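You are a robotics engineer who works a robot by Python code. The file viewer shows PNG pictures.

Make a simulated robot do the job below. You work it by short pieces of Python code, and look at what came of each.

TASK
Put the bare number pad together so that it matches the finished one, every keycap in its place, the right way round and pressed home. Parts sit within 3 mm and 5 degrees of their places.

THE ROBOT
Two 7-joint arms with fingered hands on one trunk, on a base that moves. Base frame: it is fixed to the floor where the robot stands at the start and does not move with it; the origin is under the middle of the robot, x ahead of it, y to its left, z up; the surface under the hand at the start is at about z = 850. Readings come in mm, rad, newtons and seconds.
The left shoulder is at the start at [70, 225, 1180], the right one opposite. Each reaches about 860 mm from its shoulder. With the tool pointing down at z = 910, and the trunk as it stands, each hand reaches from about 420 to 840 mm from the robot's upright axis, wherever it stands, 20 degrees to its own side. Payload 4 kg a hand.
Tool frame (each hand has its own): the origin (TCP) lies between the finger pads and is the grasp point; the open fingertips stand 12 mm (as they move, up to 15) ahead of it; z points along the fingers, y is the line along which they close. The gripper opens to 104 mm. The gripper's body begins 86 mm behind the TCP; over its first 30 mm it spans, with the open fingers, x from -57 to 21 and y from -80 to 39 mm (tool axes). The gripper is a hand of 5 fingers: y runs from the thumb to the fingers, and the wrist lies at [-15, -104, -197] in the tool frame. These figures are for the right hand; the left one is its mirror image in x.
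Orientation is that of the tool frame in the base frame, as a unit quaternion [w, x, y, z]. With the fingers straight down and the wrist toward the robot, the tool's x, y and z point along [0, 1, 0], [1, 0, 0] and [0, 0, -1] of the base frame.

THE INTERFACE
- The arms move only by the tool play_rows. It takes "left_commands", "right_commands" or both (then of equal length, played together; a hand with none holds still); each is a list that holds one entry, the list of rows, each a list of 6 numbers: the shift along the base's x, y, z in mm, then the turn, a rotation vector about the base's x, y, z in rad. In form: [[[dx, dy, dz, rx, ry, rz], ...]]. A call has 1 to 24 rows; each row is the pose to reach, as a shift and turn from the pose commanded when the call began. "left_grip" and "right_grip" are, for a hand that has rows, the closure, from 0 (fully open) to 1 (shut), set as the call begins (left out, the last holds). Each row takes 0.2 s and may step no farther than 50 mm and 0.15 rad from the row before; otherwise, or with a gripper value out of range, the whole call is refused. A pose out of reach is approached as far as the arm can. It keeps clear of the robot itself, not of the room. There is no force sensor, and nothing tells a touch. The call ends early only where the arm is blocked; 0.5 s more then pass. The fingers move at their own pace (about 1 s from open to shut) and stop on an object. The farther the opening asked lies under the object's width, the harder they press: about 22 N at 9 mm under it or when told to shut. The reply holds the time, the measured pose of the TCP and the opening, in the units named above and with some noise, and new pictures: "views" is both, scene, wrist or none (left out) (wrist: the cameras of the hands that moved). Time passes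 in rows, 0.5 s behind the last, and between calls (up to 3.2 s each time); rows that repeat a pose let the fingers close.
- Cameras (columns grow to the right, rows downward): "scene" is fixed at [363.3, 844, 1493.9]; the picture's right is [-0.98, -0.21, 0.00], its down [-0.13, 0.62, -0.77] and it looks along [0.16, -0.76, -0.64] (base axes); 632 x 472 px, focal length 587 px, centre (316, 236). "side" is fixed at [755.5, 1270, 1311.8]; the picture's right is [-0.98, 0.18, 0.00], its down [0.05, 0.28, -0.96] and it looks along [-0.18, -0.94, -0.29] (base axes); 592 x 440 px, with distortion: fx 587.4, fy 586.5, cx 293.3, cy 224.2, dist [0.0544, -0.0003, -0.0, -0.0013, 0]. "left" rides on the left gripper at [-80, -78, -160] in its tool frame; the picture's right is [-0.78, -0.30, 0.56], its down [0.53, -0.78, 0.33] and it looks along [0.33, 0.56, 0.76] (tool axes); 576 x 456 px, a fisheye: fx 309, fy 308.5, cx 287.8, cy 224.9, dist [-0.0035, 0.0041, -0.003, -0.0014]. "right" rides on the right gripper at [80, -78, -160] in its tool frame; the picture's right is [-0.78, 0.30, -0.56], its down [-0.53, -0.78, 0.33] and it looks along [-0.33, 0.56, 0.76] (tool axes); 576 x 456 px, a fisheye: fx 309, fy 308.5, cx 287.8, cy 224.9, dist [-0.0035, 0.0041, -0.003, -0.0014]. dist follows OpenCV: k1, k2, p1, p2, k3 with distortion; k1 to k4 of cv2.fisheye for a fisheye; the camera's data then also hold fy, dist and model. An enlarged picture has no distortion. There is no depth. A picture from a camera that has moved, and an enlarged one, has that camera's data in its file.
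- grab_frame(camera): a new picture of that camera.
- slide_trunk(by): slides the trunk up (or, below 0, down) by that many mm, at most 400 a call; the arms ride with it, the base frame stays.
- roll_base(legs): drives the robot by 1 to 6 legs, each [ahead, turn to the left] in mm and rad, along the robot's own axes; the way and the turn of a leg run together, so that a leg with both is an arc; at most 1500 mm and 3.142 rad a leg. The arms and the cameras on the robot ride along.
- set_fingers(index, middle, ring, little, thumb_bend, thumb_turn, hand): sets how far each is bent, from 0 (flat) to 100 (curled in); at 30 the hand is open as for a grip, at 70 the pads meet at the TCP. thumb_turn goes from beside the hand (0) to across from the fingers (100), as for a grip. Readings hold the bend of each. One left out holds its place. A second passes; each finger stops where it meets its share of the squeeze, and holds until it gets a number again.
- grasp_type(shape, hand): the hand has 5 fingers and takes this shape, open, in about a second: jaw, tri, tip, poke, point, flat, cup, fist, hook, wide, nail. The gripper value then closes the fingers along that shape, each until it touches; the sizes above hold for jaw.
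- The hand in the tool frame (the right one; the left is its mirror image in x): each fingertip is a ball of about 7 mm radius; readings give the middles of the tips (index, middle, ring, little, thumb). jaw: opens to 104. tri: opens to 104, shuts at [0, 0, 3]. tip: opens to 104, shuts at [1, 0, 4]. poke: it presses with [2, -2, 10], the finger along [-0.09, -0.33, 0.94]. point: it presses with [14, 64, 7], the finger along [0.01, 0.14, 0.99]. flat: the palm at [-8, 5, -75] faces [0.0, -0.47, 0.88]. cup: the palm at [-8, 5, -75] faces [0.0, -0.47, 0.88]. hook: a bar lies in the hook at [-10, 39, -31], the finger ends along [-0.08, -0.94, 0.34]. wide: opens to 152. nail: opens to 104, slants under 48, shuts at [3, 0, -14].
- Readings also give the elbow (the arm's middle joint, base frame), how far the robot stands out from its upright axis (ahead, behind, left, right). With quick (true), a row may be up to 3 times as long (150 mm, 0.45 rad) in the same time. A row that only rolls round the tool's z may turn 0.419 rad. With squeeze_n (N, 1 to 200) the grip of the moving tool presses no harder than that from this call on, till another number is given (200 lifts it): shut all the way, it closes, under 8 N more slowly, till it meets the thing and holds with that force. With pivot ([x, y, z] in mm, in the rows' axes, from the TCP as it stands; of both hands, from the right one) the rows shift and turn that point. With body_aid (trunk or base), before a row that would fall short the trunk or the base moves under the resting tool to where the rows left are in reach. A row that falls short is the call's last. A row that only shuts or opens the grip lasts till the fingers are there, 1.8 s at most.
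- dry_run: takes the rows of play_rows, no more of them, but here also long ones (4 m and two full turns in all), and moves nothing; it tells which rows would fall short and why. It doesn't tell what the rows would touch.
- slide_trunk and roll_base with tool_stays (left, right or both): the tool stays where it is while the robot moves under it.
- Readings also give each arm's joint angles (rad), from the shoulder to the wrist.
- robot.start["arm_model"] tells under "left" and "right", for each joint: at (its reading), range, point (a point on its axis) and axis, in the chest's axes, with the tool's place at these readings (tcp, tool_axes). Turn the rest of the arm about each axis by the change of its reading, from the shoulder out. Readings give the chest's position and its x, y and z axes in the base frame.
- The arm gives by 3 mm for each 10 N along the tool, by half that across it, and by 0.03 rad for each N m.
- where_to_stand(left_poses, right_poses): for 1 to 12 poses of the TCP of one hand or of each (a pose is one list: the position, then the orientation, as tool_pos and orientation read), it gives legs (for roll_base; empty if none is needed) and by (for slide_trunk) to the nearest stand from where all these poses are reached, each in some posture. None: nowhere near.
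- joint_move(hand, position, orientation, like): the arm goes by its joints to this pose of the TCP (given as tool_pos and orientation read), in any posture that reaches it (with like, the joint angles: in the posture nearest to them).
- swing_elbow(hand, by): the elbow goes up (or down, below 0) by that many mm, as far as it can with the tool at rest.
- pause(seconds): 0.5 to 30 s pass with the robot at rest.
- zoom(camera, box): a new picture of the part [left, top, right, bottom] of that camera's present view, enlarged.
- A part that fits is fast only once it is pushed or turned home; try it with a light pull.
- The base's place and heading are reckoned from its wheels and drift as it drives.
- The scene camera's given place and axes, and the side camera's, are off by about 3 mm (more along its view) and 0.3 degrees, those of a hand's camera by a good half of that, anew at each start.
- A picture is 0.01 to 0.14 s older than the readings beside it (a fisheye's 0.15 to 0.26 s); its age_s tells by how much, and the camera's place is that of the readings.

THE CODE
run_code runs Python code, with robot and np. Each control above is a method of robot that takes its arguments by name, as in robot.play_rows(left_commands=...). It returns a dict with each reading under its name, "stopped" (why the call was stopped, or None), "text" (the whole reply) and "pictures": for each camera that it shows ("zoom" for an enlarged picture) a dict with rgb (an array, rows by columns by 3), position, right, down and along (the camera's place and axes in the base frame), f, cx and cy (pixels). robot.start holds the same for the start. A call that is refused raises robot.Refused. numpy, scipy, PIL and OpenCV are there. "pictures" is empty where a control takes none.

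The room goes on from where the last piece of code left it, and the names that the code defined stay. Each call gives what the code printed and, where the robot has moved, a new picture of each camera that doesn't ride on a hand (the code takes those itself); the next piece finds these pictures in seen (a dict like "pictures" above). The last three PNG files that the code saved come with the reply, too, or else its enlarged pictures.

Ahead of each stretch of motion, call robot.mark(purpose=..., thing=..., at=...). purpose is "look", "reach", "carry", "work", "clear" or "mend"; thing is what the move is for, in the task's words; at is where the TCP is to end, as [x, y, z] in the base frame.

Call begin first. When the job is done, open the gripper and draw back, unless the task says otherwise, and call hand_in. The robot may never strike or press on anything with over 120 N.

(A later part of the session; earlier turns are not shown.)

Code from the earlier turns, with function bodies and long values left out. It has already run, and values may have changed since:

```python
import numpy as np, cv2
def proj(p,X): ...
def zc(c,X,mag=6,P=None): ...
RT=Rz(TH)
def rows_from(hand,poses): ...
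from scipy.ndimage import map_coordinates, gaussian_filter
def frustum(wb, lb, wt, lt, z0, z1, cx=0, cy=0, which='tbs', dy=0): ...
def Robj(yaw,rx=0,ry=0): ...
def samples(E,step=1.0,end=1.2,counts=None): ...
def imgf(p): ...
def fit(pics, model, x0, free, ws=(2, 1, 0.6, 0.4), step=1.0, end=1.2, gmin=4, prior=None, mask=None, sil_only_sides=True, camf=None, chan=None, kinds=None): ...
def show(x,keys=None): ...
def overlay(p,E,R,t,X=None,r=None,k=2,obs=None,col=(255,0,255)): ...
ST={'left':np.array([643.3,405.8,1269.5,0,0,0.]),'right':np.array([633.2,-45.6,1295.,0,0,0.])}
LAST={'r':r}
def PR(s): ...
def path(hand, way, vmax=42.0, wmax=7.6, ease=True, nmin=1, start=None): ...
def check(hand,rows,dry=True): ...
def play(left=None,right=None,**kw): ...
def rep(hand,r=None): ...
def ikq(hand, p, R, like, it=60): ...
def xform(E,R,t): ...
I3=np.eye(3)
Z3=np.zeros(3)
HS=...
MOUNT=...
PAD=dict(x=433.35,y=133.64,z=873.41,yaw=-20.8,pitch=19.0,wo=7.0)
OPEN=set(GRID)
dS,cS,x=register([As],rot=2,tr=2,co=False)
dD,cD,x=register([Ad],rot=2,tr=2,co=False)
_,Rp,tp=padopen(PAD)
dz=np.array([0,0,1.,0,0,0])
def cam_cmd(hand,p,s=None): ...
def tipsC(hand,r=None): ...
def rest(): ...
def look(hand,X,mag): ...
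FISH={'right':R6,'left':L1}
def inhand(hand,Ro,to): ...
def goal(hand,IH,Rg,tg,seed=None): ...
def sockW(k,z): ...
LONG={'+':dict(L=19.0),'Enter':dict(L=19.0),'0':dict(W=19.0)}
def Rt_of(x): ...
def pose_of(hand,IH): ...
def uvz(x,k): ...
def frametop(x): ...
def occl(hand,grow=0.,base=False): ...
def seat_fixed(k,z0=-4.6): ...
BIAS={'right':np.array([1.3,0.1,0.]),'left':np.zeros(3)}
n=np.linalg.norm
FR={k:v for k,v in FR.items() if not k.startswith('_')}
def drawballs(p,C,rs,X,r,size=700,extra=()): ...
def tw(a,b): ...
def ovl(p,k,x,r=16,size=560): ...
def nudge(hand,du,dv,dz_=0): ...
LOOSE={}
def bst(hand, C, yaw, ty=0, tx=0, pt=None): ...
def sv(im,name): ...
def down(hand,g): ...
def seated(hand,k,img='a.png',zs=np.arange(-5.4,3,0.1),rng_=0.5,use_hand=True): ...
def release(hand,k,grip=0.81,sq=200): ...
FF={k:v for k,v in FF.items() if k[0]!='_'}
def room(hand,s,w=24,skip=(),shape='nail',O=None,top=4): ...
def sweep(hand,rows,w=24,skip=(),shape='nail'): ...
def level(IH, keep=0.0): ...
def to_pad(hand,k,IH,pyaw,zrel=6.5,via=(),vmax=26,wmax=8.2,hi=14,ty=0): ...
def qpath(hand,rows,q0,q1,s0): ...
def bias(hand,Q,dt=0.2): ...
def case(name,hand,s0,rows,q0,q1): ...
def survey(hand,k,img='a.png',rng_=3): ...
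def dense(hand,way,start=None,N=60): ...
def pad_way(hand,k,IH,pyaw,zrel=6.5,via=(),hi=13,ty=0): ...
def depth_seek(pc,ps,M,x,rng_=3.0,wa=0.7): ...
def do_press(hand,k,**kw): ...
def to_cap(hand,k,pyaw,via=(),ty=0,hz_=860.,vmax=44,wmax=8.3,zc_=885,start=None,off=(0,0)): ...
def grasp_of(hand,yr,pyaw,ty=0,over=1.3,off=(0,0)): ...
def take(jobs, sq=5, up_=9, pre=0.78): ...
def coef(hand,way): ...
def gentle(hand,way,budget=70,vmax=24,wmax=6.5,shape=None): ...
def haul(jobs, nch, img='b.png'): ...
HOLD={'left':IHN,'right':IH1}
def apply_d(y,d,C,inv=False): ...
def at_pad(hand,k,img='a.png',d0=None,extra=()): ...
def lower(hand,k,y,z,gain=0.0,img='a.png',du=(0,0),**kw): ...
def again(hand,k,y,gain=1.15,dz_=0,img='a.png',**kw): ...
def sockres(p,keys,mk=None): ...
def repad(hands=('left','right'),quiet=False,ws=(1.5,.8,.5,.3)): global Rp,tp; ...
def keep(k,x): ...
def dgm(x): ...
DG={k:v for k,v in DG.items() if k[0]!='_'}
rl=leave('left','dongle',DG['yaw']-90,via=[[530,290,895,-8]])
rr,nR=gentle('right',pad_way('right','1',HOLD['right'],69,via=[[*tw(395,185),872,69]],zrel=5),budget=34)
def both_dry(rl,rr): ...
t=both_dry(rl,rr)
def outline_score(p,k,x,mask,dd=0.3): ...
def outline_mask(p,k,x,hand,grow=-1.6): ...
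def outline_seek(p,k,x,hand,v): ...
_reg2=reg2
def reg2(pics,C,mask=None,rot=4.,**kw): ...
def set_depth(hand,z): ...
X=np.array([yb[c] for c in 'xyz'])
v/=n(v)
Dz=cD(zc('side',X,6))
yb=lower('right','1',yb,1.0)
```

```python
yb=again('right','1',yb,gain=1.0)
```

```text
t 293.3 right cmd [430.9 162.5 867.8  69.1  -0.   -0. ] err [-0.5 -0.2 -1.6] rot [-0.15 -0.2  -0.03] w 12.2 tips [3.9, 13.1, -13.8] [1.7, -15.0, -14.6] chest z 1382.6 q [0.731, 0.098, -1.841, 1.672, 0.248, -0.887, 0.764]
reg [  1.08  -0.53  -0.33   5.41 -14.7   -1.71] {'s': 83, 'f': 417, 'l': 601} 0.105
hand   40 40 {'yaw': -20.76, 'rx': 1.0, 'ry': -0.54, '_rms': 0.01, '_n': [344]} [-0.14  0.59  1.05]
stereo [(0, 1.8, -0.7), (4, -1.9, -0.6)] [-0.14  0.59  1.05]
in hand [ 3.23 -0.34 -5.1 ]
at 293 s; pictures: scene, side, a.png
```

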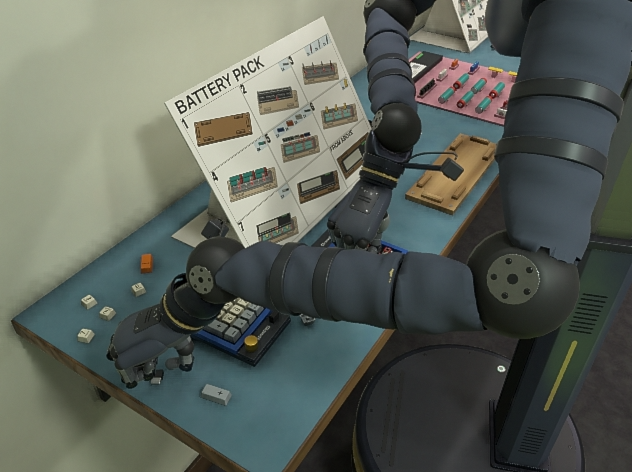

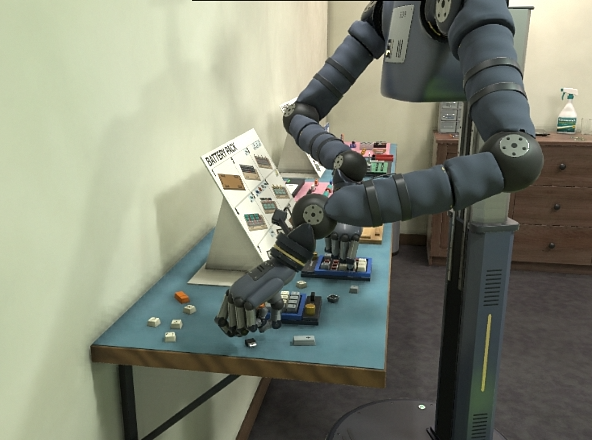

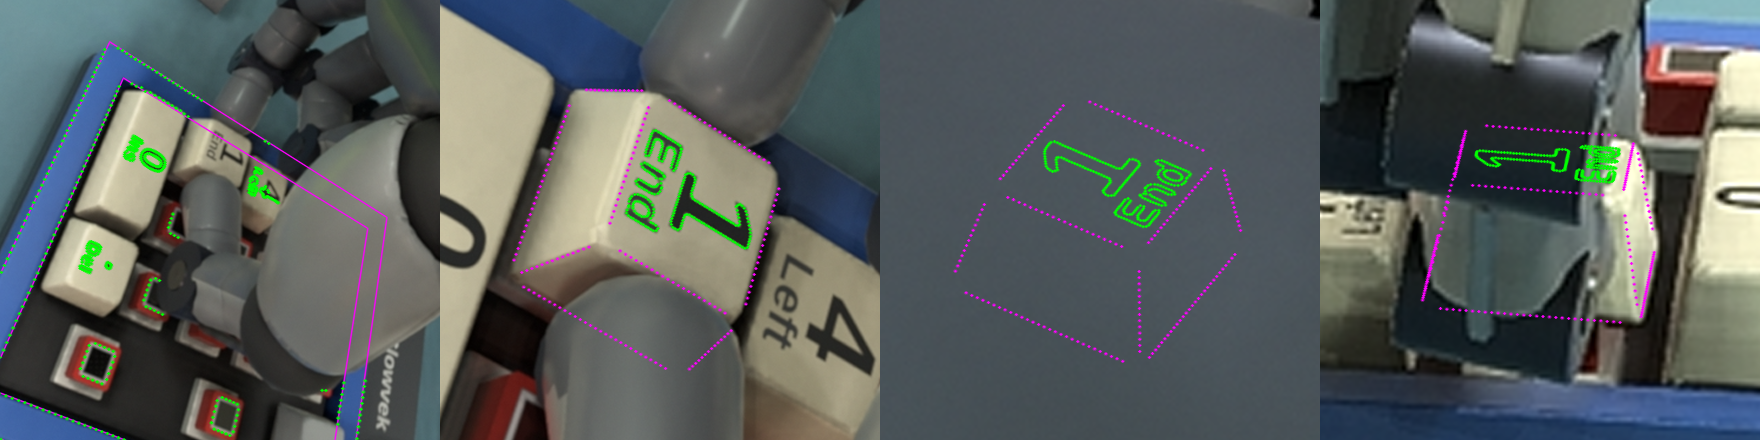

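```python
x,ps=release('right','1',grip=0.82,sq=5)
```

```text
t 294.9 right cmd [430.9 162.5 867.8  69.1  -0.   -0. ] err [-0.6 -0.3 -1.6] rot [-0.15 -0.2  -0.03] w 19.2 tips [2.8, 17.1, -13.7] [3.2, -18.1, -15.1] chest z 1382.6 q [0.731, 0.098, -1.841, 1.672, 0.248, -0.887, 0.764]
reg [  1.16  -0.58  -0.35   6.41 -16.31  -1.99] {'s': 74, 'f': 449, 'l': 612} 0.099
legend [40. -0.  4.] [ 0.25  0.25 -5.2 ]
at 295 s; pictures: scene, side, a.png
```

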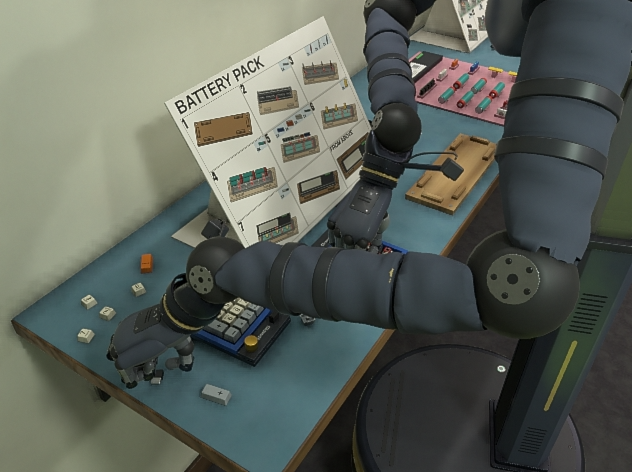

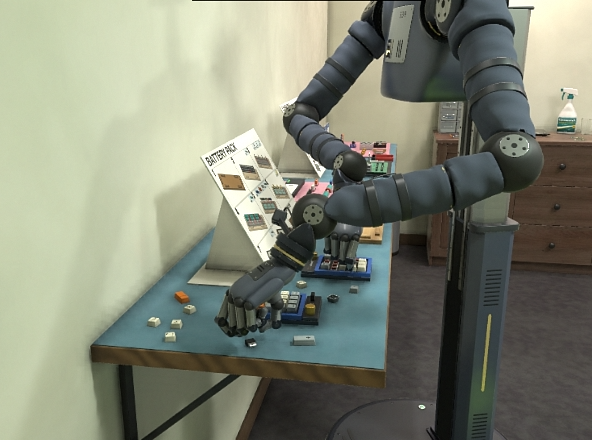

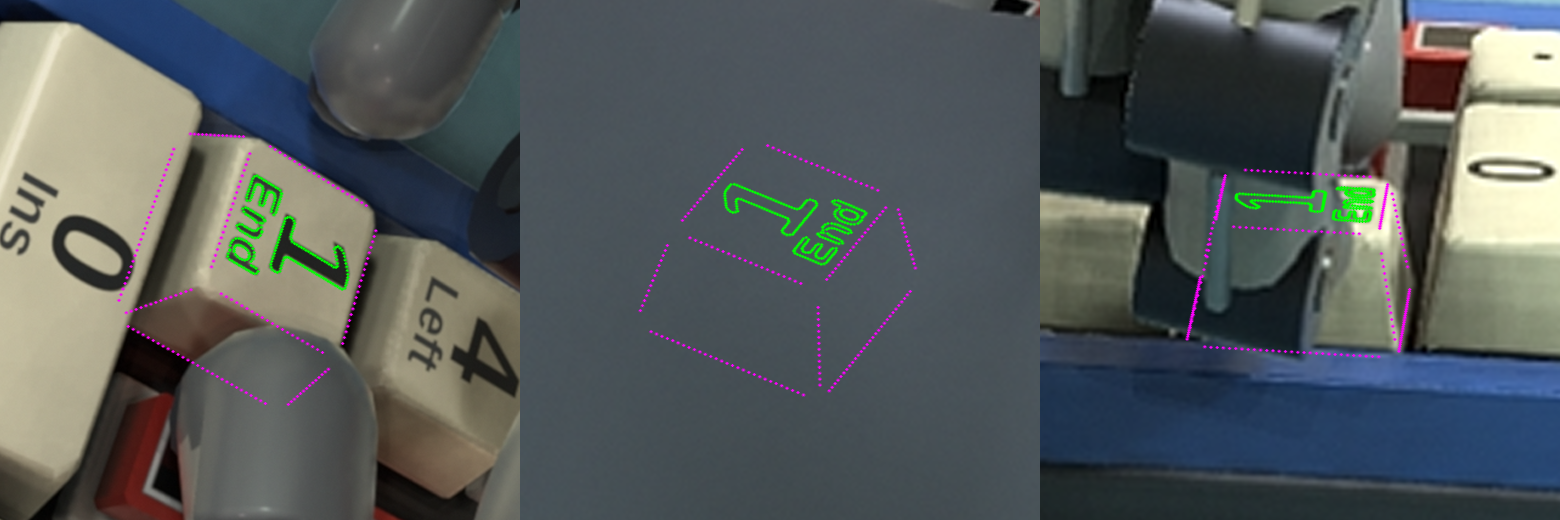

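```python
do_press('right','1'); keep('1',x)
print(DG, LOOSE['dongle'])
```

```text
t 298.2 right cmd [430.2 163.1 865.   69.1  -0.   -0. ] err [1.7 0.4 4.8] rot [-0.02 -0.11  0.1 ] w 4.8 tips [4.0, 8.0, -14.6] [3.0, -9.3, -15.6] chest z 1382.9 q [0.731, 0.096, -1.836, 1.672, 0.25, -0.883, 0.759]
{'x': np.float64(669.3649611854594), 'y': np.float64(413.7389384728532), 'z': np.float64(854.6477203011959), 'yaw': np.float64(103.32771848173377), 'bw': np.float64(14.794565953920543), 'bl': np.float64(11.800091079035852), 'bh': np.float64(7.004808356246578), 'pw': np.float64(11.988923790415091), 'pl': 8, 'ph': np.float64(4.634471404953651)} {'x': np.float64(669.3649611854594), 'y': np.float64(413.7389384728532), 'z': 850.85, 'yaw': np.float64(103.32771848173377)}
at 298 s; pictures: scene, side
```

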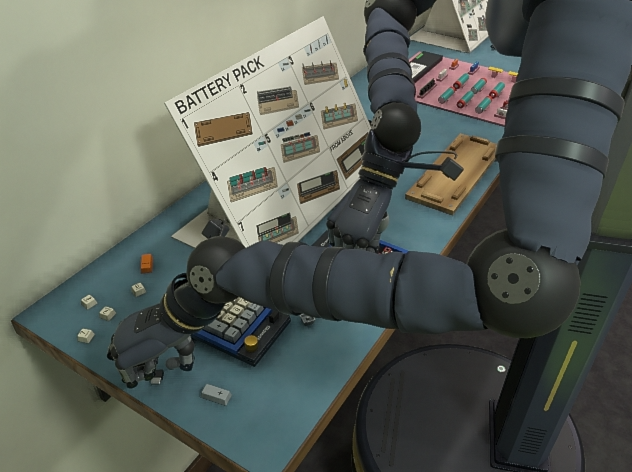

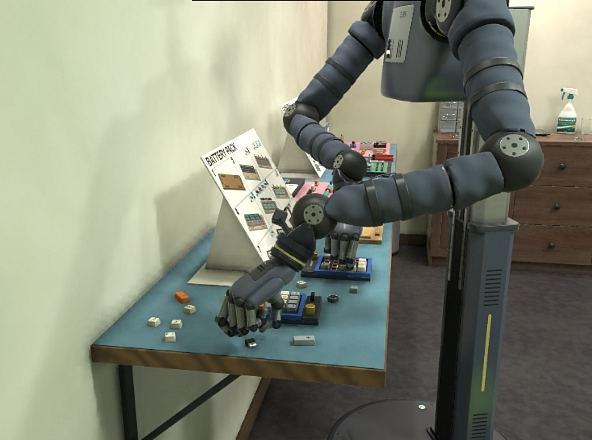

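```python
X=np.array([DG['x'],DG['y'],DG['z']])
Ch=look('left',X,6); Cw=look('left',X,2.2)
a=overlay(Ch,*dgm(DG),X=X,r=25); b=overlay(Cw,*dgm(DG),X=X,r=60)
print(a.shape,b.shape)
sv(np.hstack([a,b]),'a.png')
```

```text
(440, 440, 3) (440, 440, 3)
at 298 s; pictures: a.png
```

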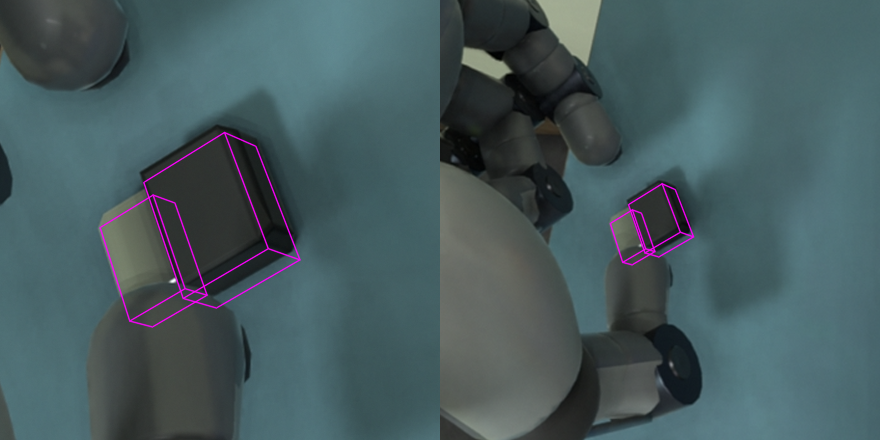

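```python
def dgb(x):
    # body with its rounded edges taken as a slightly smaller box, and the plug
    return dgm(x)
X=np.array([DG['x'],DG['y'],DG['z']]); Ch=look('left',X,6)
x0=dict(DG,pl=10,z=854.35)
d1=fit([Ch],dgm,x0,['x','y','yaw'],mask=occl('left'),ws=(1.5,1,.6,.4),gmin=2); print(show(d1,['x','y','z','yaw','_rms','_n']))
d2=fit([Ch],dgm,d1,['x','y','yaw','bw','bl','pl'],mask=occl('left'),ws=(.6,.4),gmin=2); print(show(d2,['x','y','z','yaw','bw','bl','pl','_rms','_n']))
size_px=600
Sz=cS(zc('scene',X,6)); Dz=cD(zc('side',X,6)); T=tipsC('left')
br=lambda p:dict(p,rgb=np.clip((p['rgb']/255.)**0.6*255,0,255).astype(np.uint8))
sv(np.hstack([overlay(br(Ch),*dgm(d2),X=X,r=18,obs=d2['_obs'][0])]+[drawballs(p,T[[0,4]],[7,7.4],X+[0,0,5],32,size=600,extra=[dgm(d2)]) for p in (Sz,Dz)]),'a.png'); size_px=440
print(T[[0,4]].round(1), LAST['r']['left_grip_width'])
```

```text
{'x': 670.79, 'y': 414.25, 'z': 854.35, 'yaw': 103.84, '_rms': 0.09, '_n': [70]}
{'x': 670.8, 'y': 414.21, 'z': 854.35, 'yaw': 103.6, 'bw': 14.86, 'bl': 12.1, 'pl': 9.78, '_rms': 0.05, '_n': [70]}
[[690.2 418.6 876. ]
 [651.  409.3 877.3]] 24.8
at 298 s; pictures: a.png
```

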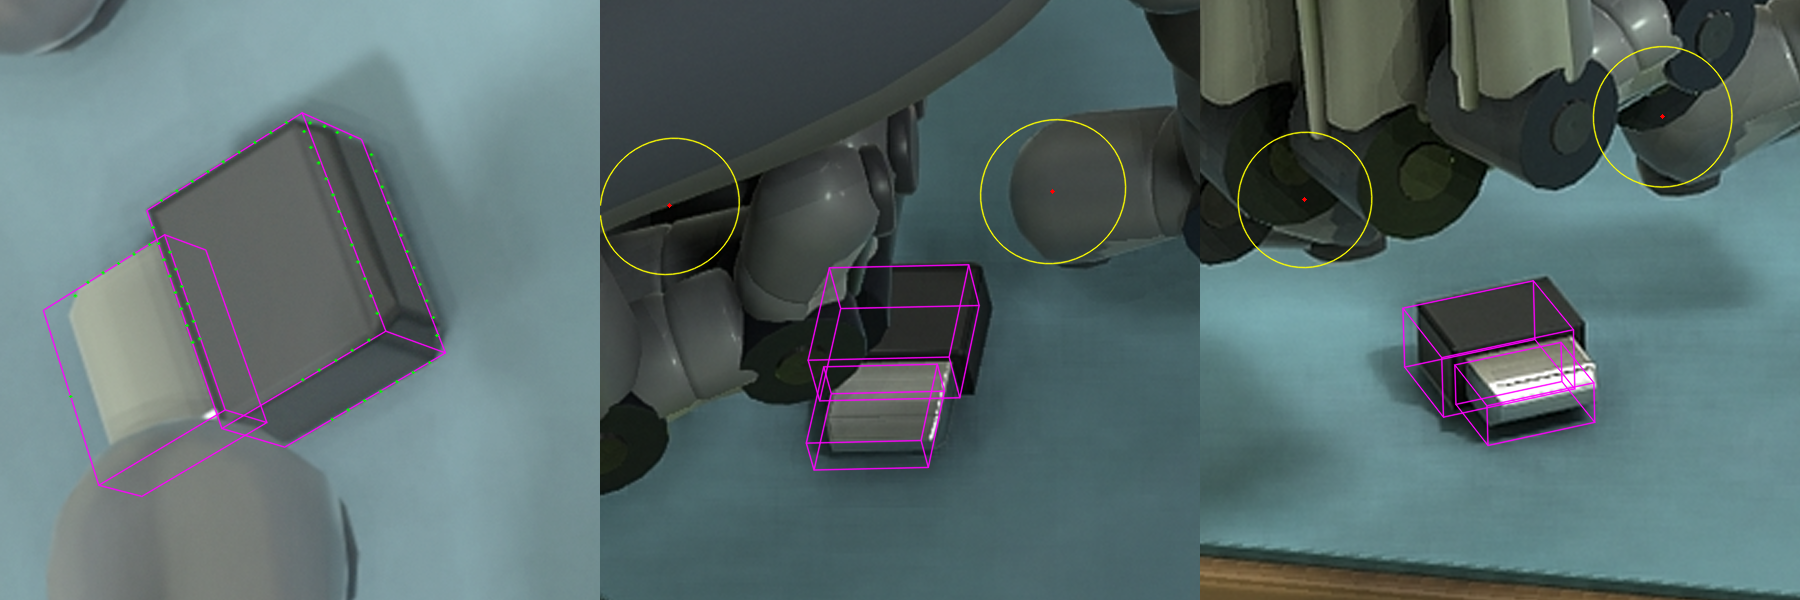

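```python
DH=dict(d2); DH.pop('_obs'); DH.update(bw=15,bl=12,bh=7,pl=9)
print(HS)
print(FF['x'],FF['y'],FF['yaw'],PAD,OPEN)
tab=lambda p:(np.array(p[:2])@RT[:2,:2]).round(1)
print(tw(700,71),tab(tw(700,71)),tab(tp),tab([FF['x'],FF['y']]))
```

```text
[[   0.   20.    3.    7.]
 [   3.   35.  -18.    9.]
 [   5.   42.  -45.   10.]
 [  10.   15.  -88.   13.]
 [ -15.   42.  -45.   10.]
 [ -28.   35.  -42.   10.]
 [ -47.   30.  -55.   10.]
 [ -45.   15.  -88.   13.]
 [ -15.  -10. -105.   40.]
 [ -15.  -45. -130.   42.]
 [ -15.  -70. -155.   45.]
 [ -15. -104. -197.   48.]
 [   0.  -20.    3.    7.]
 [   0.  -35.  -40.   10.]
 [   0.  -40.  -90.   20.]
 [  80.  -78. -160.   24.]
 [  50.  -78. -160.   20.]]
615.2825391303942 302.3242002086745 162.74365573738467 {'x': np.float64(434.1905671424654), 'y': np.float64(133.23610833619233), 'z': 873.41, 'yaw': np.float64(-20.174783158858325), 'pitch': 19.0, 'wo': 7.0} {'2', '/', '3', '*', '9', '+', 'Enter', '7', '8', '5', '6'}
[ 677.97469667 -188.12578417] [700.  71.] [356.1 281.9] [463.4 505.2]
at 298 s; pictures: none, as the robot has not moved
```

```python
PY=PAD['yaw']; ZC=PAD['z']+5.4   # cap tops
SLOT=lambda z:np.r_[(tp+Rp@[-27.1,71.5,0])[:2],z]; ZD=PAD['z']-6.85
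print(ZC,ZD,SLOT(ZD))
def tq(hand,s,like): 
    q,e=ikq(hand,*PR(s),like); rng=np.array([j['range'] for j in robot.start['arm_model'][hand]['joints']]) if 'joints' in robot.start['arm_model'][hand] else None
    return q.round(2),round(e,1),(np.minimum(q-rng[:,0],rng[:,1]-q).min().round(2) if rng is not None else None)
qr=np.array(LAST['r']['right_joint angles']); ql=np.array(LAST['r']['left_joint angles'])
for k in ('4','Num'):
    for ty in (30,38,45):
        for zc_ in (3.5,4.5):
            s=bst('right',sockW(k,ZC+zc_),PY+90,ty); print(k,ty,zc_,room('right',s,w=22,shape='tip',skip=('seated '+k,),top=4),tq('right',s,qr) if zc_==3.5 else '')
for ty in (-45,-52,-60):
    for zc_ in (6,10,14):
        s=bst('right',SLOT(ZD+zc_),PY+90,ty); print('slot',ty,zc_,room('right',s,w=22,shape='tip',top=4),tq('right',s,qr) if zc_==6 else '')
```

```text
878.81 866.56 [510.65006446 134.01409922 866.56      ]
4 30 3.5 [(1.6, 'pad keys'), (5.2, 'pad frame'), (8.3, 'seated 1'), (17.7, 'seated Num')] (array([ 0.69,  0.2 , -1.56,  1.48,  1.22, -0.66,  0.04]), np.float64(0.0), None)
4 30 4.5 [(2.6, 'pad keys'), (6.2, 'pad frame'), (8.6, 'seated 1'), (18.7, 'seated Num')] 
4 38 3.5 [(1.6, 'pad keys'), (5.2, 'pad frame'), (8.3, 'seated 1'), (11.7, 'seated Num')] (array([ 0.54,  0.17, -1.33,  1.38,  1.36, -0.82, -0.2 ]), np.float64(0.0), None)
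4 38 4.5 [(2.6, 'pad keys'), (6.2, 'pad frame'), (8.6, 'seated 1'), (12.6, 'seated Num')] 
4 45 3.5 [(np.float64(-0.9), 'sign'), (1.6, 'pad keys'), (5.2, 'pad frame'), (6.6, 'seated Num')] (array([ 0.46,  0.12, -1.17,  1.27,  1.44, -0.95, -0.33]), np.float64(0.0), None)
4 45 4.5 [(np.float64(-0.4), 'sign'), (2.6, 'pad keys'), (6.2, 'pad frame'), (7.5, 'seated Num')] 
Num 30 3.5 [(1.6, 'pad keys'), (5.2, 'pad frame'), (np.float64(17.4), 'sign'), (18.2, 'pad deck')] (array([ 0.64,  0.2 , -1.42,  1.4 ,  1.29, -0.76, -0.13]), np.float64(0.0), None)
Num 30 4.5 [(2.6, 'pad keys'), (6.2, 'pad frame'), (np.float64(17.8), 'sign'), (18.8, 'pad deck')] 
Num 38 3.5 [(np.float64(-10.4), 'sign'), (1.6, 'pad keys'), (5.2, 'pad frame'), (18.0, 'pad deck')] (array([ 0.54,  0.15, -1.22,  1.29,  1.4 , -0.91, -0.31]), np.float64(0.0), None)
Num 38 4.5 [(np.float64(-9.9), 'sign'), (2.6, 'pad keys'), (6.2, 'pad frame'), (18.8, 'pad deck')] 
Num 45 3.5 [(np.float64(-33.9), 'sign'), (1.6, 'pad keys'), (5.2, 'pad frame'), (15.2, 'pad deck')] (array([ 0.48,  0.09, -1.08,  1.17,  1.47, -1.03, -0.42]), np.float64(0.0), None)
Num 45 4.5 [(np.float64(-33.5), 'sign'), (2.6, 'pad keys'), (6.2, 'pad frame'), (16.2, 'pad deck')] 
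slot -45 6 [(-1.3, 'pad deck'), (3.5, 'pad frame'), (8.4, 'pad keys'), (13.4, 'pad knob')] (array([ 0.73, -0.04, -2.06,  1.56, -0.32, -1.34,  0.75]), np.float64(0.0), None)
slot -45 10 [(2.7, 'pad deck'), (6.3, 'pad frame'), (11.5, 'pad keys'), (14.8, 'pad knob')] 
slot -45 14 [(6.7, 'pad deck'), (9.5, 'pad frame'), (14.5, 'pad keys'), (16.7, 'pad knob')] 
slot -52 6 [(-1.3, 'pad deck'), (2.3, 'pad frame'), (5.9, 'pad keys'), (13.0, 'seated -')] (array([ 0.72, -0.09, -2.12,  1.49, -0.39, -1.42,  0.76]), np.float64(0.0), None)
slot -52 10 [(2.7, 'pad deck'), (5.7, 'pad frame'), (9.2, 'pad keys'), (14.5, 'seated Num')] 
slot -52 14 [(6.7, 'pad deck'), (8.9, 'pad frame'), (12.6, 'pad keys'), (16.1, 'seated Num')] 
slot -60 6 [(-1.3, 'pad deck'), (0.8, 'pad frame'), (3.0, 'pad keys'), (10.0, 'seated -')] (array([ 0.69, -0.15, -2.2 ,  1.41, -0.46, -1.5 ,  0.76]), np.float64(0.0), None)
slot -60 10 [(2.7, 'pad deck'), (4.5, 'pad frame'), (6.4, 'pad keys'), (12.9, 'seated -')] 
slot -60 14 [(6.7, 'pad deck'), (8.1, 'pad frame'), (10.0, 'pad keys'), (14.6, 'seated Num')]
at 298 s; pictures: none, as the robot has not moved
```

```python
yr=dict(x=DH['x'],y=DH['y'],z=850.85,yaw=DH['yaw'],rx=0,ry=0)
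gL=grasp_of('left',yr,DH['yaw']-90,off=(0,1.0)); print(gL.round(1),ST['left'].round(1))
s=ST['right']+8*dz
WAIT=np.r_[tw(455,-45),915,PY+90,0,0]
rr=np.vstack([[s],path('right',[np.r_[s[:2]+[-2,-14],888,s[3:]],np.r_[tw(385,130),905,PY+90,0,0],WAIT],start=s)])
print(check('right',rr),sweep('right',rr[1:],w=5))
rl=np.array(down('left',gL)); rl=np.vstack([[ST['left']]]*(len(rr)-3)+[rl])
print(both_dry(rl,rr),room('left',gL,w=24,skip=('dongle',)))
```

```text
[669.6 415.5 842.1  13.6   0.    0. ] [668.5 414.1 860.   13.3   0.    0. ]
rows 12 sign 23 wall 208 wrist 308..454 | every row is in reach [(0.9, 'seated 1', 0), (6.4, 'pad keys', 0), (8.0, 'seated 4', 0), (8.4, 'seated 0', 0)]
every row is in reach [(16.8, '+'), (50.8, 'fin frame'), (61.1, 'fin keys'), (62.0, 'fin deck')]
at 298 s; pictures: scene, side
```

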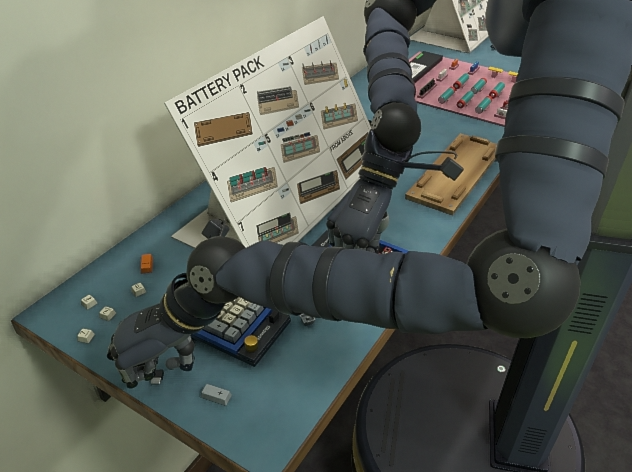

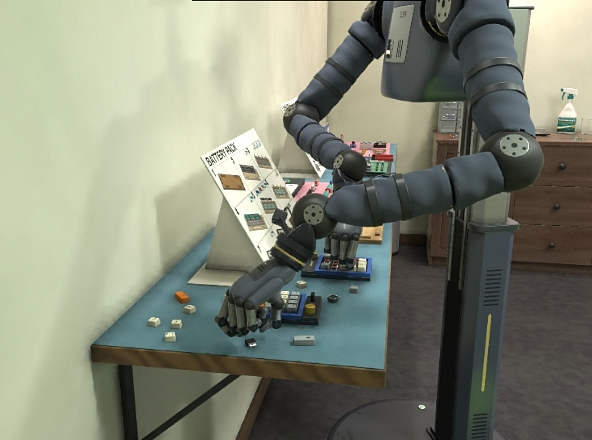

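```python
robot.mark(purpose='reach',thing='dongle',at=[float(v) for v in gL[:3]])
play(left=rl,right=rr,left_grip=0.78,squeeze_n=200); rep('left'); rep('right')
play(left=[gL],left_grip=1.0,squeeze_n=5); rep('left')
def dfit(hand,x,free=('x','y','yaw'),ws=(1.5,1,.6,.4),img='a.png',prior=None,fixed=True,r=18):
    global size_px
    X=np.array([x['x'],x['y'],x['z']]); Ch=look(hand,X,6); y=fit([Ch],dgm,x,list(free),mask=occl(hand),ws=ws,gmin=2,prior=prior); o=y.pop('_obs'); print(show(y,['x','y','z','yaw','rx','ry','_rms','_n']))
    size_px=600; ims=[overlay(br(Ch),*dgm(y),X=X,r=r,obs=o[0])]; size_px=440
    if fixed: ims+=[drawballs(br(p),[],[],X,26,size=600,extra=[dgm(y)]) for p in (cS(zc('scene',X,6)),cD(zc('side',X,6)))]
    sv(np.hstack(ims),img); return y
y=dfit('left',dict(DH,rx=0,ry=0,z=DH['z']-0.9),free=('x','y','yaw','rx','ry'))
def dpose(x): E,R,t=dgm(x); return R,t
IHd=inhand('left',*dpose(y)); print(IHd[1].round(2))
```

```text
t 301.1 left cmd [669.6 415.5 842.1  13.6   0.    0. ] err [-1.3 -0.8  0.8] rot [-0.16 -0.02 -0.12] w 22.3 tips [-2.9, 17.7, -14.0] [-2.4, -19.6, -15.6] chest z 1383.0 q [0.047, 0.745, -0.342, 1.457, 0.382, -0.73, 0.611]
t 301.1 right cmd [ 407.6 -207.2  915.    69.8    0.     0. ] err [ 0.5 -0.2  0.6] rot [ 0.13  0.09 -0.11] w 4.0 tips [3.3, 8.9, -13.2] [2.4, -8.9, -14.6] chest z 1383.0 q [1.021, 1.292, -2.161, 2.232, 0.253, -0.279, 0.428]
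t 302.0 left cmd [669.6 415.5 842.1  13.6   0.    0. ] err [-1.2 -0.8  0.9] rot [-0.16 -0.02 -0.12] w 13.0 tips [-3.4, 11.5, -13.9] [-1.8, -15.8, -14.5] chest z 1383.0 q [0.047, 0.745, -0.342, 1.457, 0.382, -0.73, 0.611]
{'x': 669.91, 'y': 414.22, 'z': 853.45, 'yaw': 102.41, '_rms': 0.06, '_n': [58], 'rx': 1.01, 'ry': -0.04}
[-3.68 -1.66 -9.4 ]
at 302 s; pictures: scene, side, a.png
```

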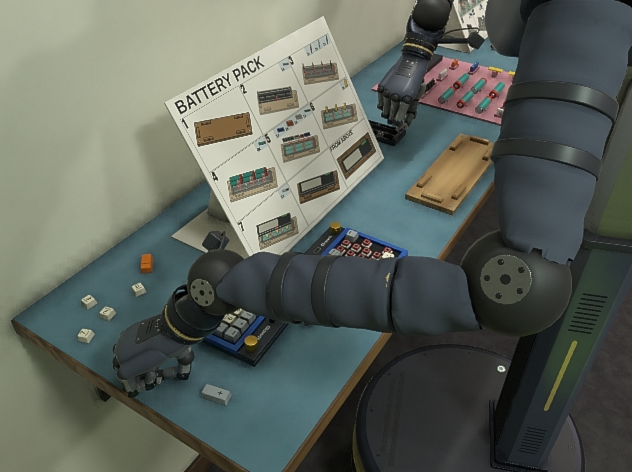

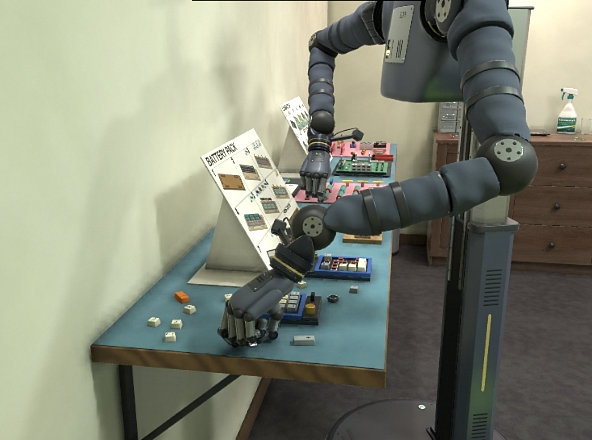

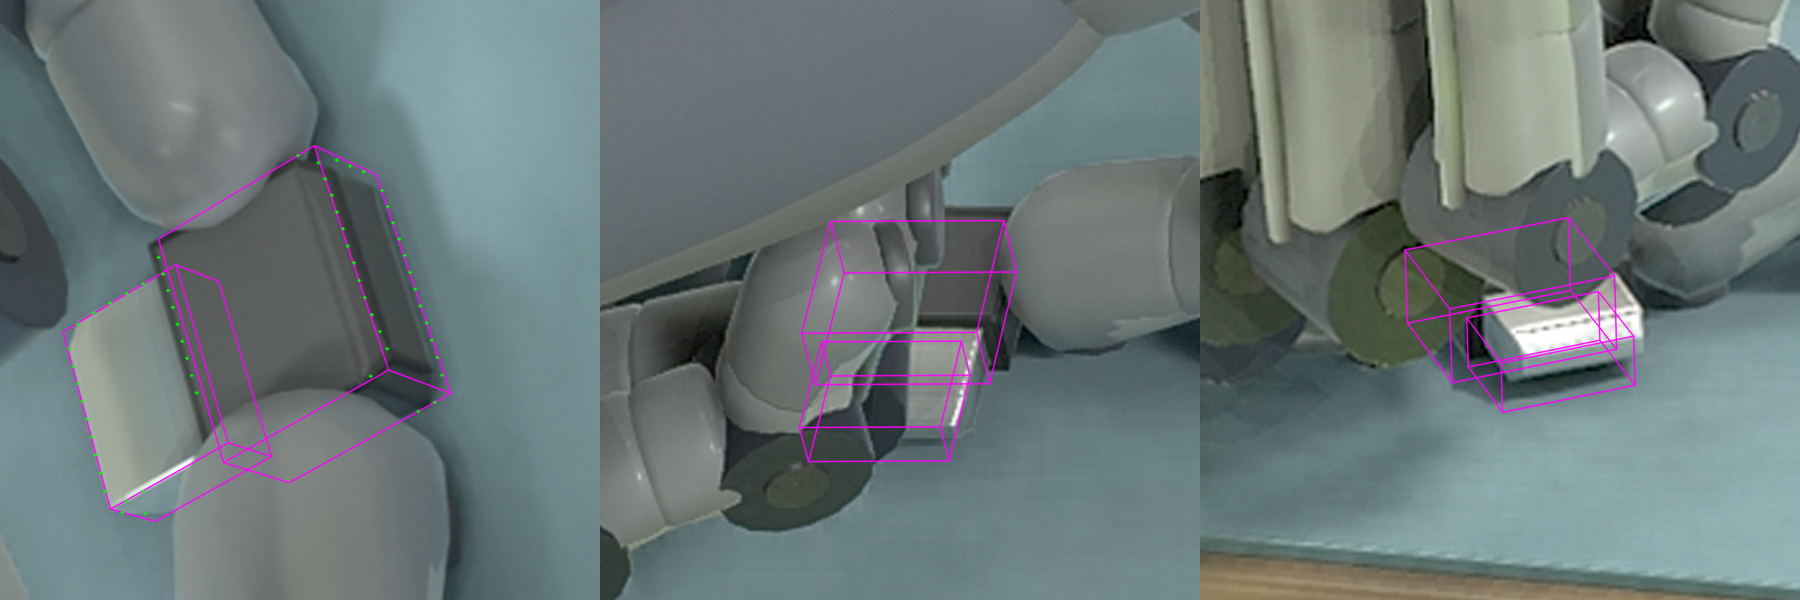

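```python
robot.mark(purpose='carry',thing='dongle',at=[float(v) for v in (gL+9*dz)[:3]])
play(left=[gL+3.6*dz,gL+9*dz]); rest(); rep('left')
def dheld(hand,IH,free=('x','y','yaw','rx','ry'),**kw):
    y=dfit(hand,dict(DH,**pose_of(hand,IH)),free=free,**kw); J=inhand(hand,*dpose(y)); print('in hand',J[1].round(2),'w',LAST['r'][hand+'_grip_width']); return J,y
IHd2,y=dheld('left',IHd)
```

```text
t 303.4 left cmd [669.6 415.5 851.1  13.6   0.    0. ] err [-0.  -1.7 -0.1] rot [-0.16 -0.02 -0.12] w 10.6 tips [-3.4, 11.5, -13.9] [-3.1, -14.0, -14.8] chest z 1383.0 q [0.042, 0.757, -0.335, 1.485, 0.389, -0.752, 0.616]
{'x': 669.79, 'y': 414.73, 'z': 862.45, 'yaw': 101.61, '_rms': 0.08, '_n': [56], 'rx': -5.0, 'ry': -4.77}
in hand [-3.15 -1.66 -9.4 ] w 10.6
at 303 s; pictures: scene, side, a.png
```

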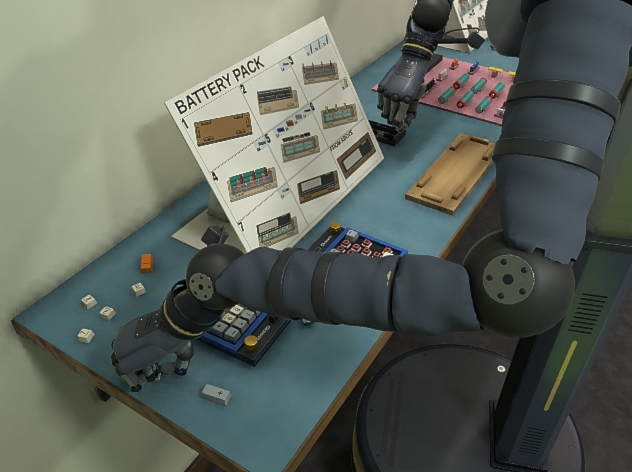

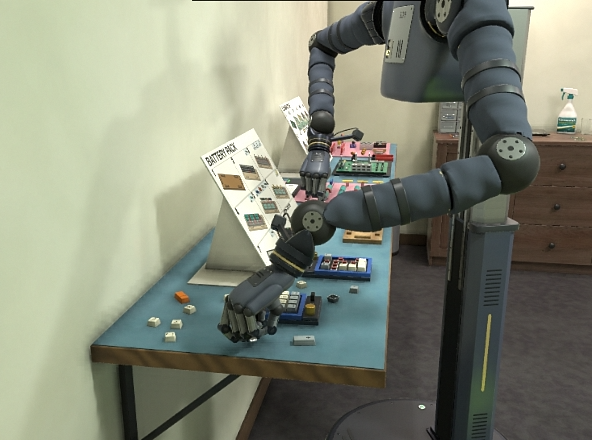

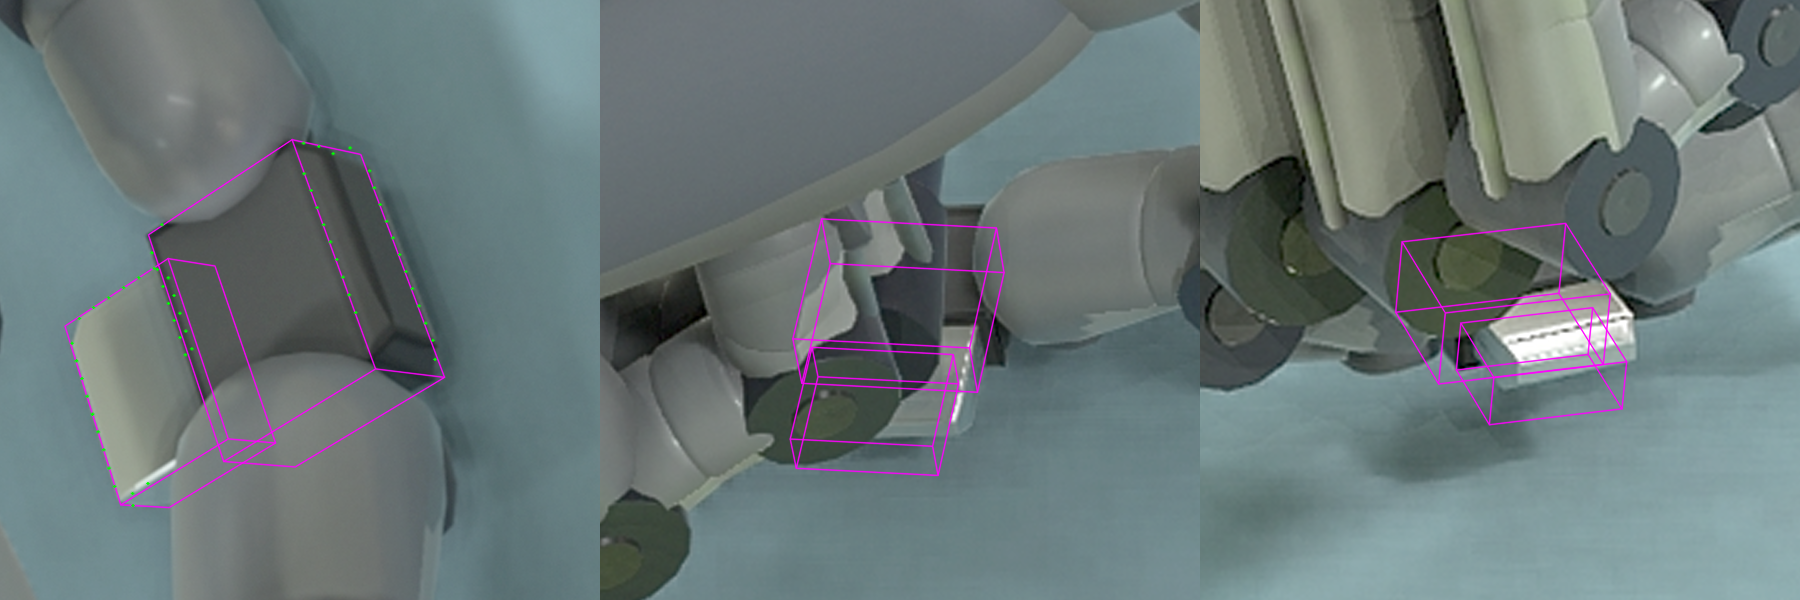

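```python
DONGLE_LOOSE=False
IHd=(inhand('left',*dpose(dict(y,rx=0,ry=0,yaw=102.4)))[0],np.array([-3.2,-1.5,-8.6]))
def dgoal(hand,IH,C,yaw,rx=0,seed=None): return goal(hand,IH,Robj(yaw,rx,0),C,seed)
C4=sockW('4',ZC+3.5)+Rp@[0,1.0,0]
hv=dgoal('left',IHd,C4+[0,0,5],PY+180,seed=[70,0,0]); hv[:3]-=BIAS['left']; print(hv.round(1))
s=ST['left']
way=[np.r_[s[:2]+[-14,-1],862,s[3]+1,0,0],np.r_[570,398,880,24,0,0],np.r_[490,325,886,42,0,0],np.r_[hv[:2]+[3,22],hv[2]+6,hv[3]-4,0,0],hv]
rows,nch=gentle('left',way,budget=62); print(check('left',rows),sweep('left',rows,w=12),both_dry(rows,ST['right'][None]))
```

```text
[443.4 159.9 876.3  71.    0.    0. ]
gentle: rows 76 in 4 calls; bias [ -1. -15.  62.]
rows 76 sign 97 wall 210 wrist 335..495 | every row is in reach [(5.5, 'seated 4', 75), (10.4, 'pad keys', 75), (11.8, 'seated 1', 74), (14.0, 'pad frame', 75)] every row is in reach
at 303 s; pictures: scene, side
```

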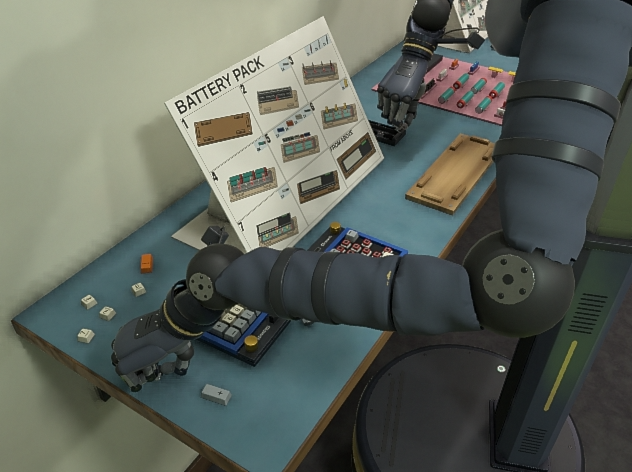

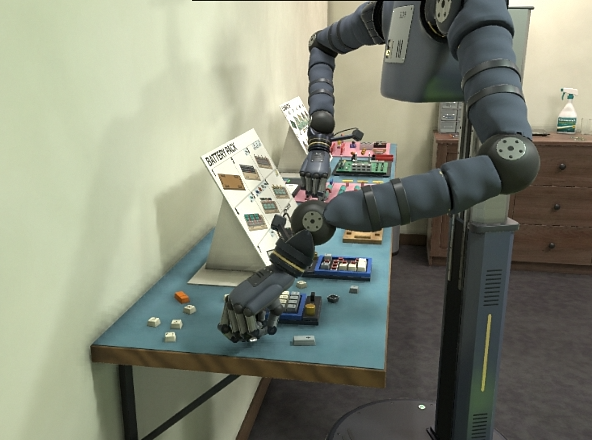

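```python
def dhaul(hand,IH,rows,nch,wmin=8.0,img='b.png'):
    def shot(): y0=pose_of(hand,IH); X=np.array([y0['x'],y0['y'],y0['z']]); return drawballs(br(look(hand,X,6)),[],[],X,20,size=380,extra=[dgm(dict(DH,**y0))])
    ims=[shot()]
    try:
        for part in np.array_split(rows,nch):
            play(**{hand:part}); ims.append(shot()); w=LAST['r'][hand+'_grip_width']; t=np.array(LAST['r'][hand+'_fingertips']); print('w',w,'tips apart',round(t[0,1]-t[4,1],1))
            if w<wmin: raise RuntimeError('sliding')
    finally: sv(np.hstack(ims),img)
    rest()
robot.mark(purpose='carry',thing='dongle',at=[float(v) for v in hv[:3]])
dhaul('left',IHd,rows,nch); rep('left')
```

```text
w 10.6 tips apart 25.5
w 9.7 tips apart 26.0
w 9.9 tips apart 25.6
w 9.9 tips apart 25.6
t 320.3 left cmd [443.4 159.9 876.3  71.    0.    0. ] err [-0.8 -1.2 -0.1] rot [ 0.23 -0.04 -0.03] w 9.9 tips [-2.6, 10.8, -13.6] [-3.1, -14.8, -15.1] chest z 1381.8 q [-0.38, 0.054, -0.588, 1.998, -0.812, -1.768, 1.703]
at 320 s; pictures: scene, side, b.png
```

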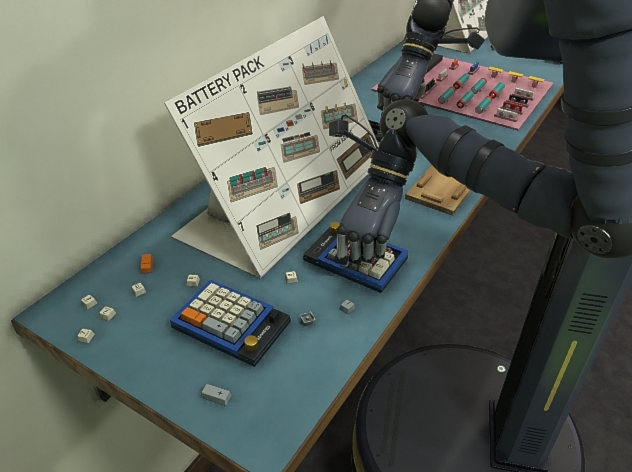

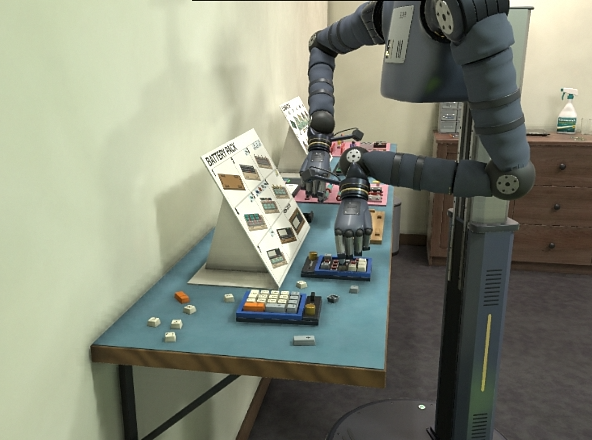

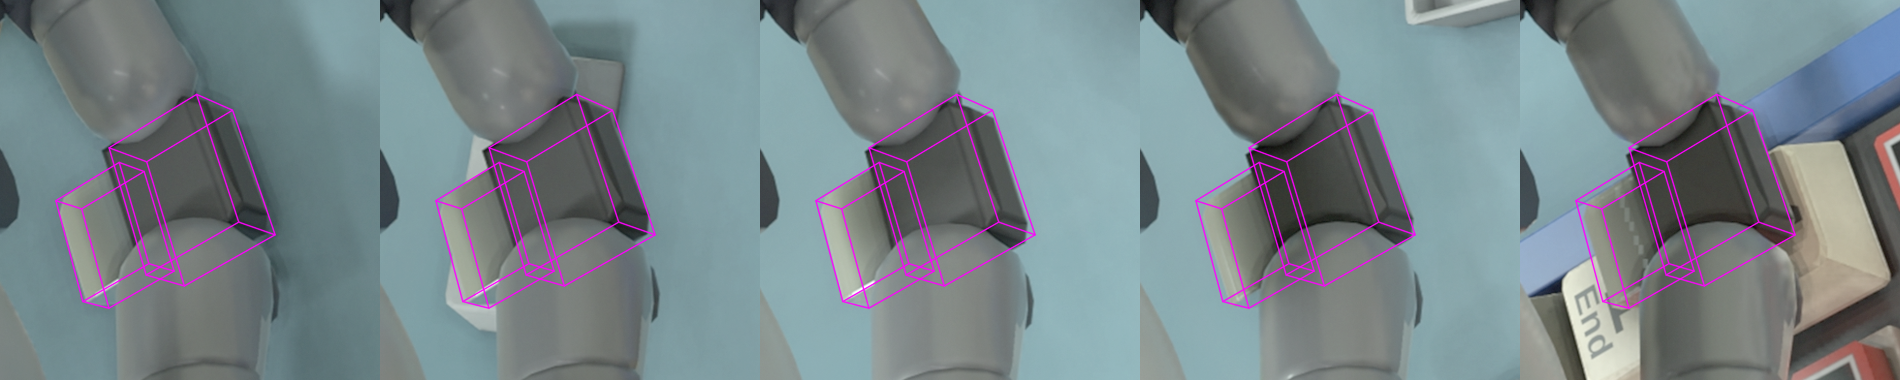

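```python
repad()
def duv(y): return (Rp.T@(np.array([y['x'],y['y'],y['z']])-tp)).round(2)
def d_at_pad(hand,IH,d0,free=('x','y','yaw','rx','ry'),prior=None,img='a.png',ws=(1.5,1,.6,.4),usefixed=False):
    global size_px
    y0=dict(DH,**pose_of(hand,IH)); X=np.array([y0['x'],y0['y'],y0['z']]); mk=occl(hand)
    Ch=look(hand,X,6); Ph=look(hand,(X+tp)/2-[0,0,4],2.2); Pm=look(hand,X-[0,0,8],3.6)
    d,cR,cnt,rms,obs=reg2([Ph,Pm],X,mask=mk,d0=d0,rot=10); print('reg',d.round(2),cnt,round(rms,3)); LAST['d']=d; LAST['X']=X
    ps=[cR(Ch),cS(zc('scene',X,6)),cD(zc('side',X,6))]
    y=fit(ps if usefixed else ps[:1],dgm,dict(y0,**apply_d(y0,d,X)),list(free),mask=mk,ws=ws,gmin=2,prior=prior); o=y.pop('_obs'); print(show(y,['yaw','rx','ry','_rms','_n']),'uvz',duv(y))
    size_px=480; ims=[overlay(cR(Ph),xform(*frametop(FR)),I3,Z3,X=(X+tp)/2,r=60,obs=obs[0])]+[overlay(br(p),*dgm(y),X=X,r=20,obs=o[i] if i<len(o) else None) for i,p in enumerate(ps)]; size_px=440
    sv(np.hstack(ims),img); return y,inhand(hand,*dpose(dict(y,**apply_d(y,d,X,inv=True)))),ps
y,J,ps=d_at_pad('left',IHd,np.r_[BIAS['left'],0,0,0]); print(J[1].round(2),'target',(Rp.T@(C4-tp)).round(2))
```

```text
pad moved [ 0.03  0.04 -0.01] {'s': 79, 'f': 657, 'l': 95} 0.054
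reg [-1.21  0.51 -0.1  -7.43 -3.22 -2.03] {'s': 294, 'f': 399, 'l': 581} 0.114
{'yaw': 163.5, '_rms': 0.16, '_n': [49], 'rx': 9.67, 'ry': -2.08} uvz [-28.63   1.84  13.4 ]
[-3.65 -2.55 -8.59] target [-28.45   0.98   8.9 ]
at 320 s; pictures: a.png
```

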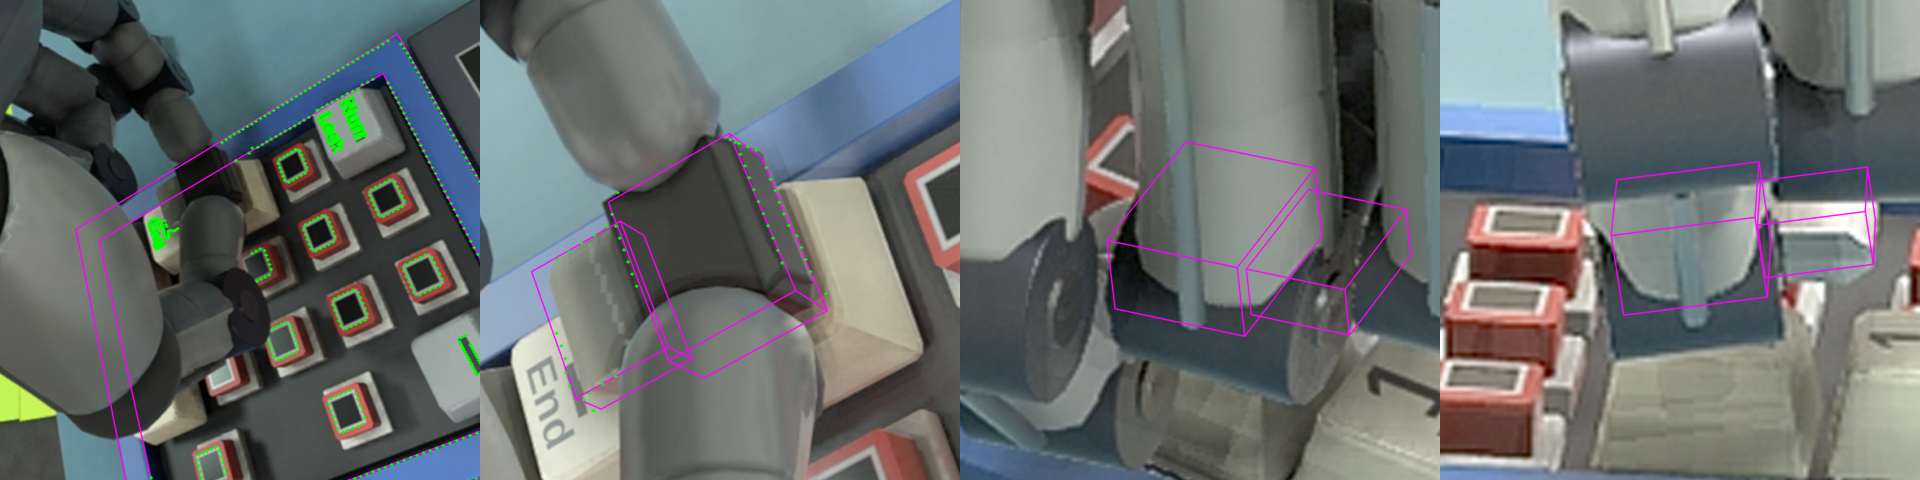

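```python
g=nudge('left',0.2,-0.6,-4.7); g[3]-=1.0; print((g-ST['left']).round(2))
play(left=[ST['left']*0.4+g*0.6,g]); rep('left')
robot.mark(purpose='clear',thing='dongle',at=[float(v) for v in g[:3]])
play(left=[g],left_grip=0.79,squeeze_n=5); rest(); rep('left')
IHs=inhand('left',Robj(PY+180),C4-LAST['d'][:3])
y,J,ps=d_at_pad('left',IHs,LAST['d'],free=('x','y','yaw'),ws=(1.2,.8,.5,.35))
```

```text
[-0.63  0.02 -4.7  -1.    0.    0.  ]
t 321.0 left cmd [442.8 159.9 871.6  70.    0.    0. ] err [-0.4 -0.4  1.5] rot [-0.27 -0.19  0.27] w 9.9 tips [-2.6, 10.8, -13.6] [-3.1, -14.8, -15.1] chest z 1383.1 q [-0.379, 0.073, -0.599, 1.993, -0.791, -1.759, 1.717]
t 322.8 left cmd [442.8 159.9 871.6  70.    0.    0. ] err [-0.4 -0.7  1.7] rot [-0.27 -0.19  0.27] w 21.8 tips [-2.0, 17.6, -13.5] [-3.3, -19.2, -15.5] chest z 1383.1 q [-0.379, 0.073, -0.599, 1.993, -0.791, -1.758, 1.717]
reg [-1.77 -0.12  0.91 -7.18 -2.57 -0.61] {'s': 279, 'f': 420, 'l': 553} 0.1
{'yaw': 159.36, '_rms': 0.09, '_n': [68], 'rx': -0.28, 'ry': 0.34} uvz [-27.56   1.34   9.91]
at 323 s; pictures: scene, side, a.png
```

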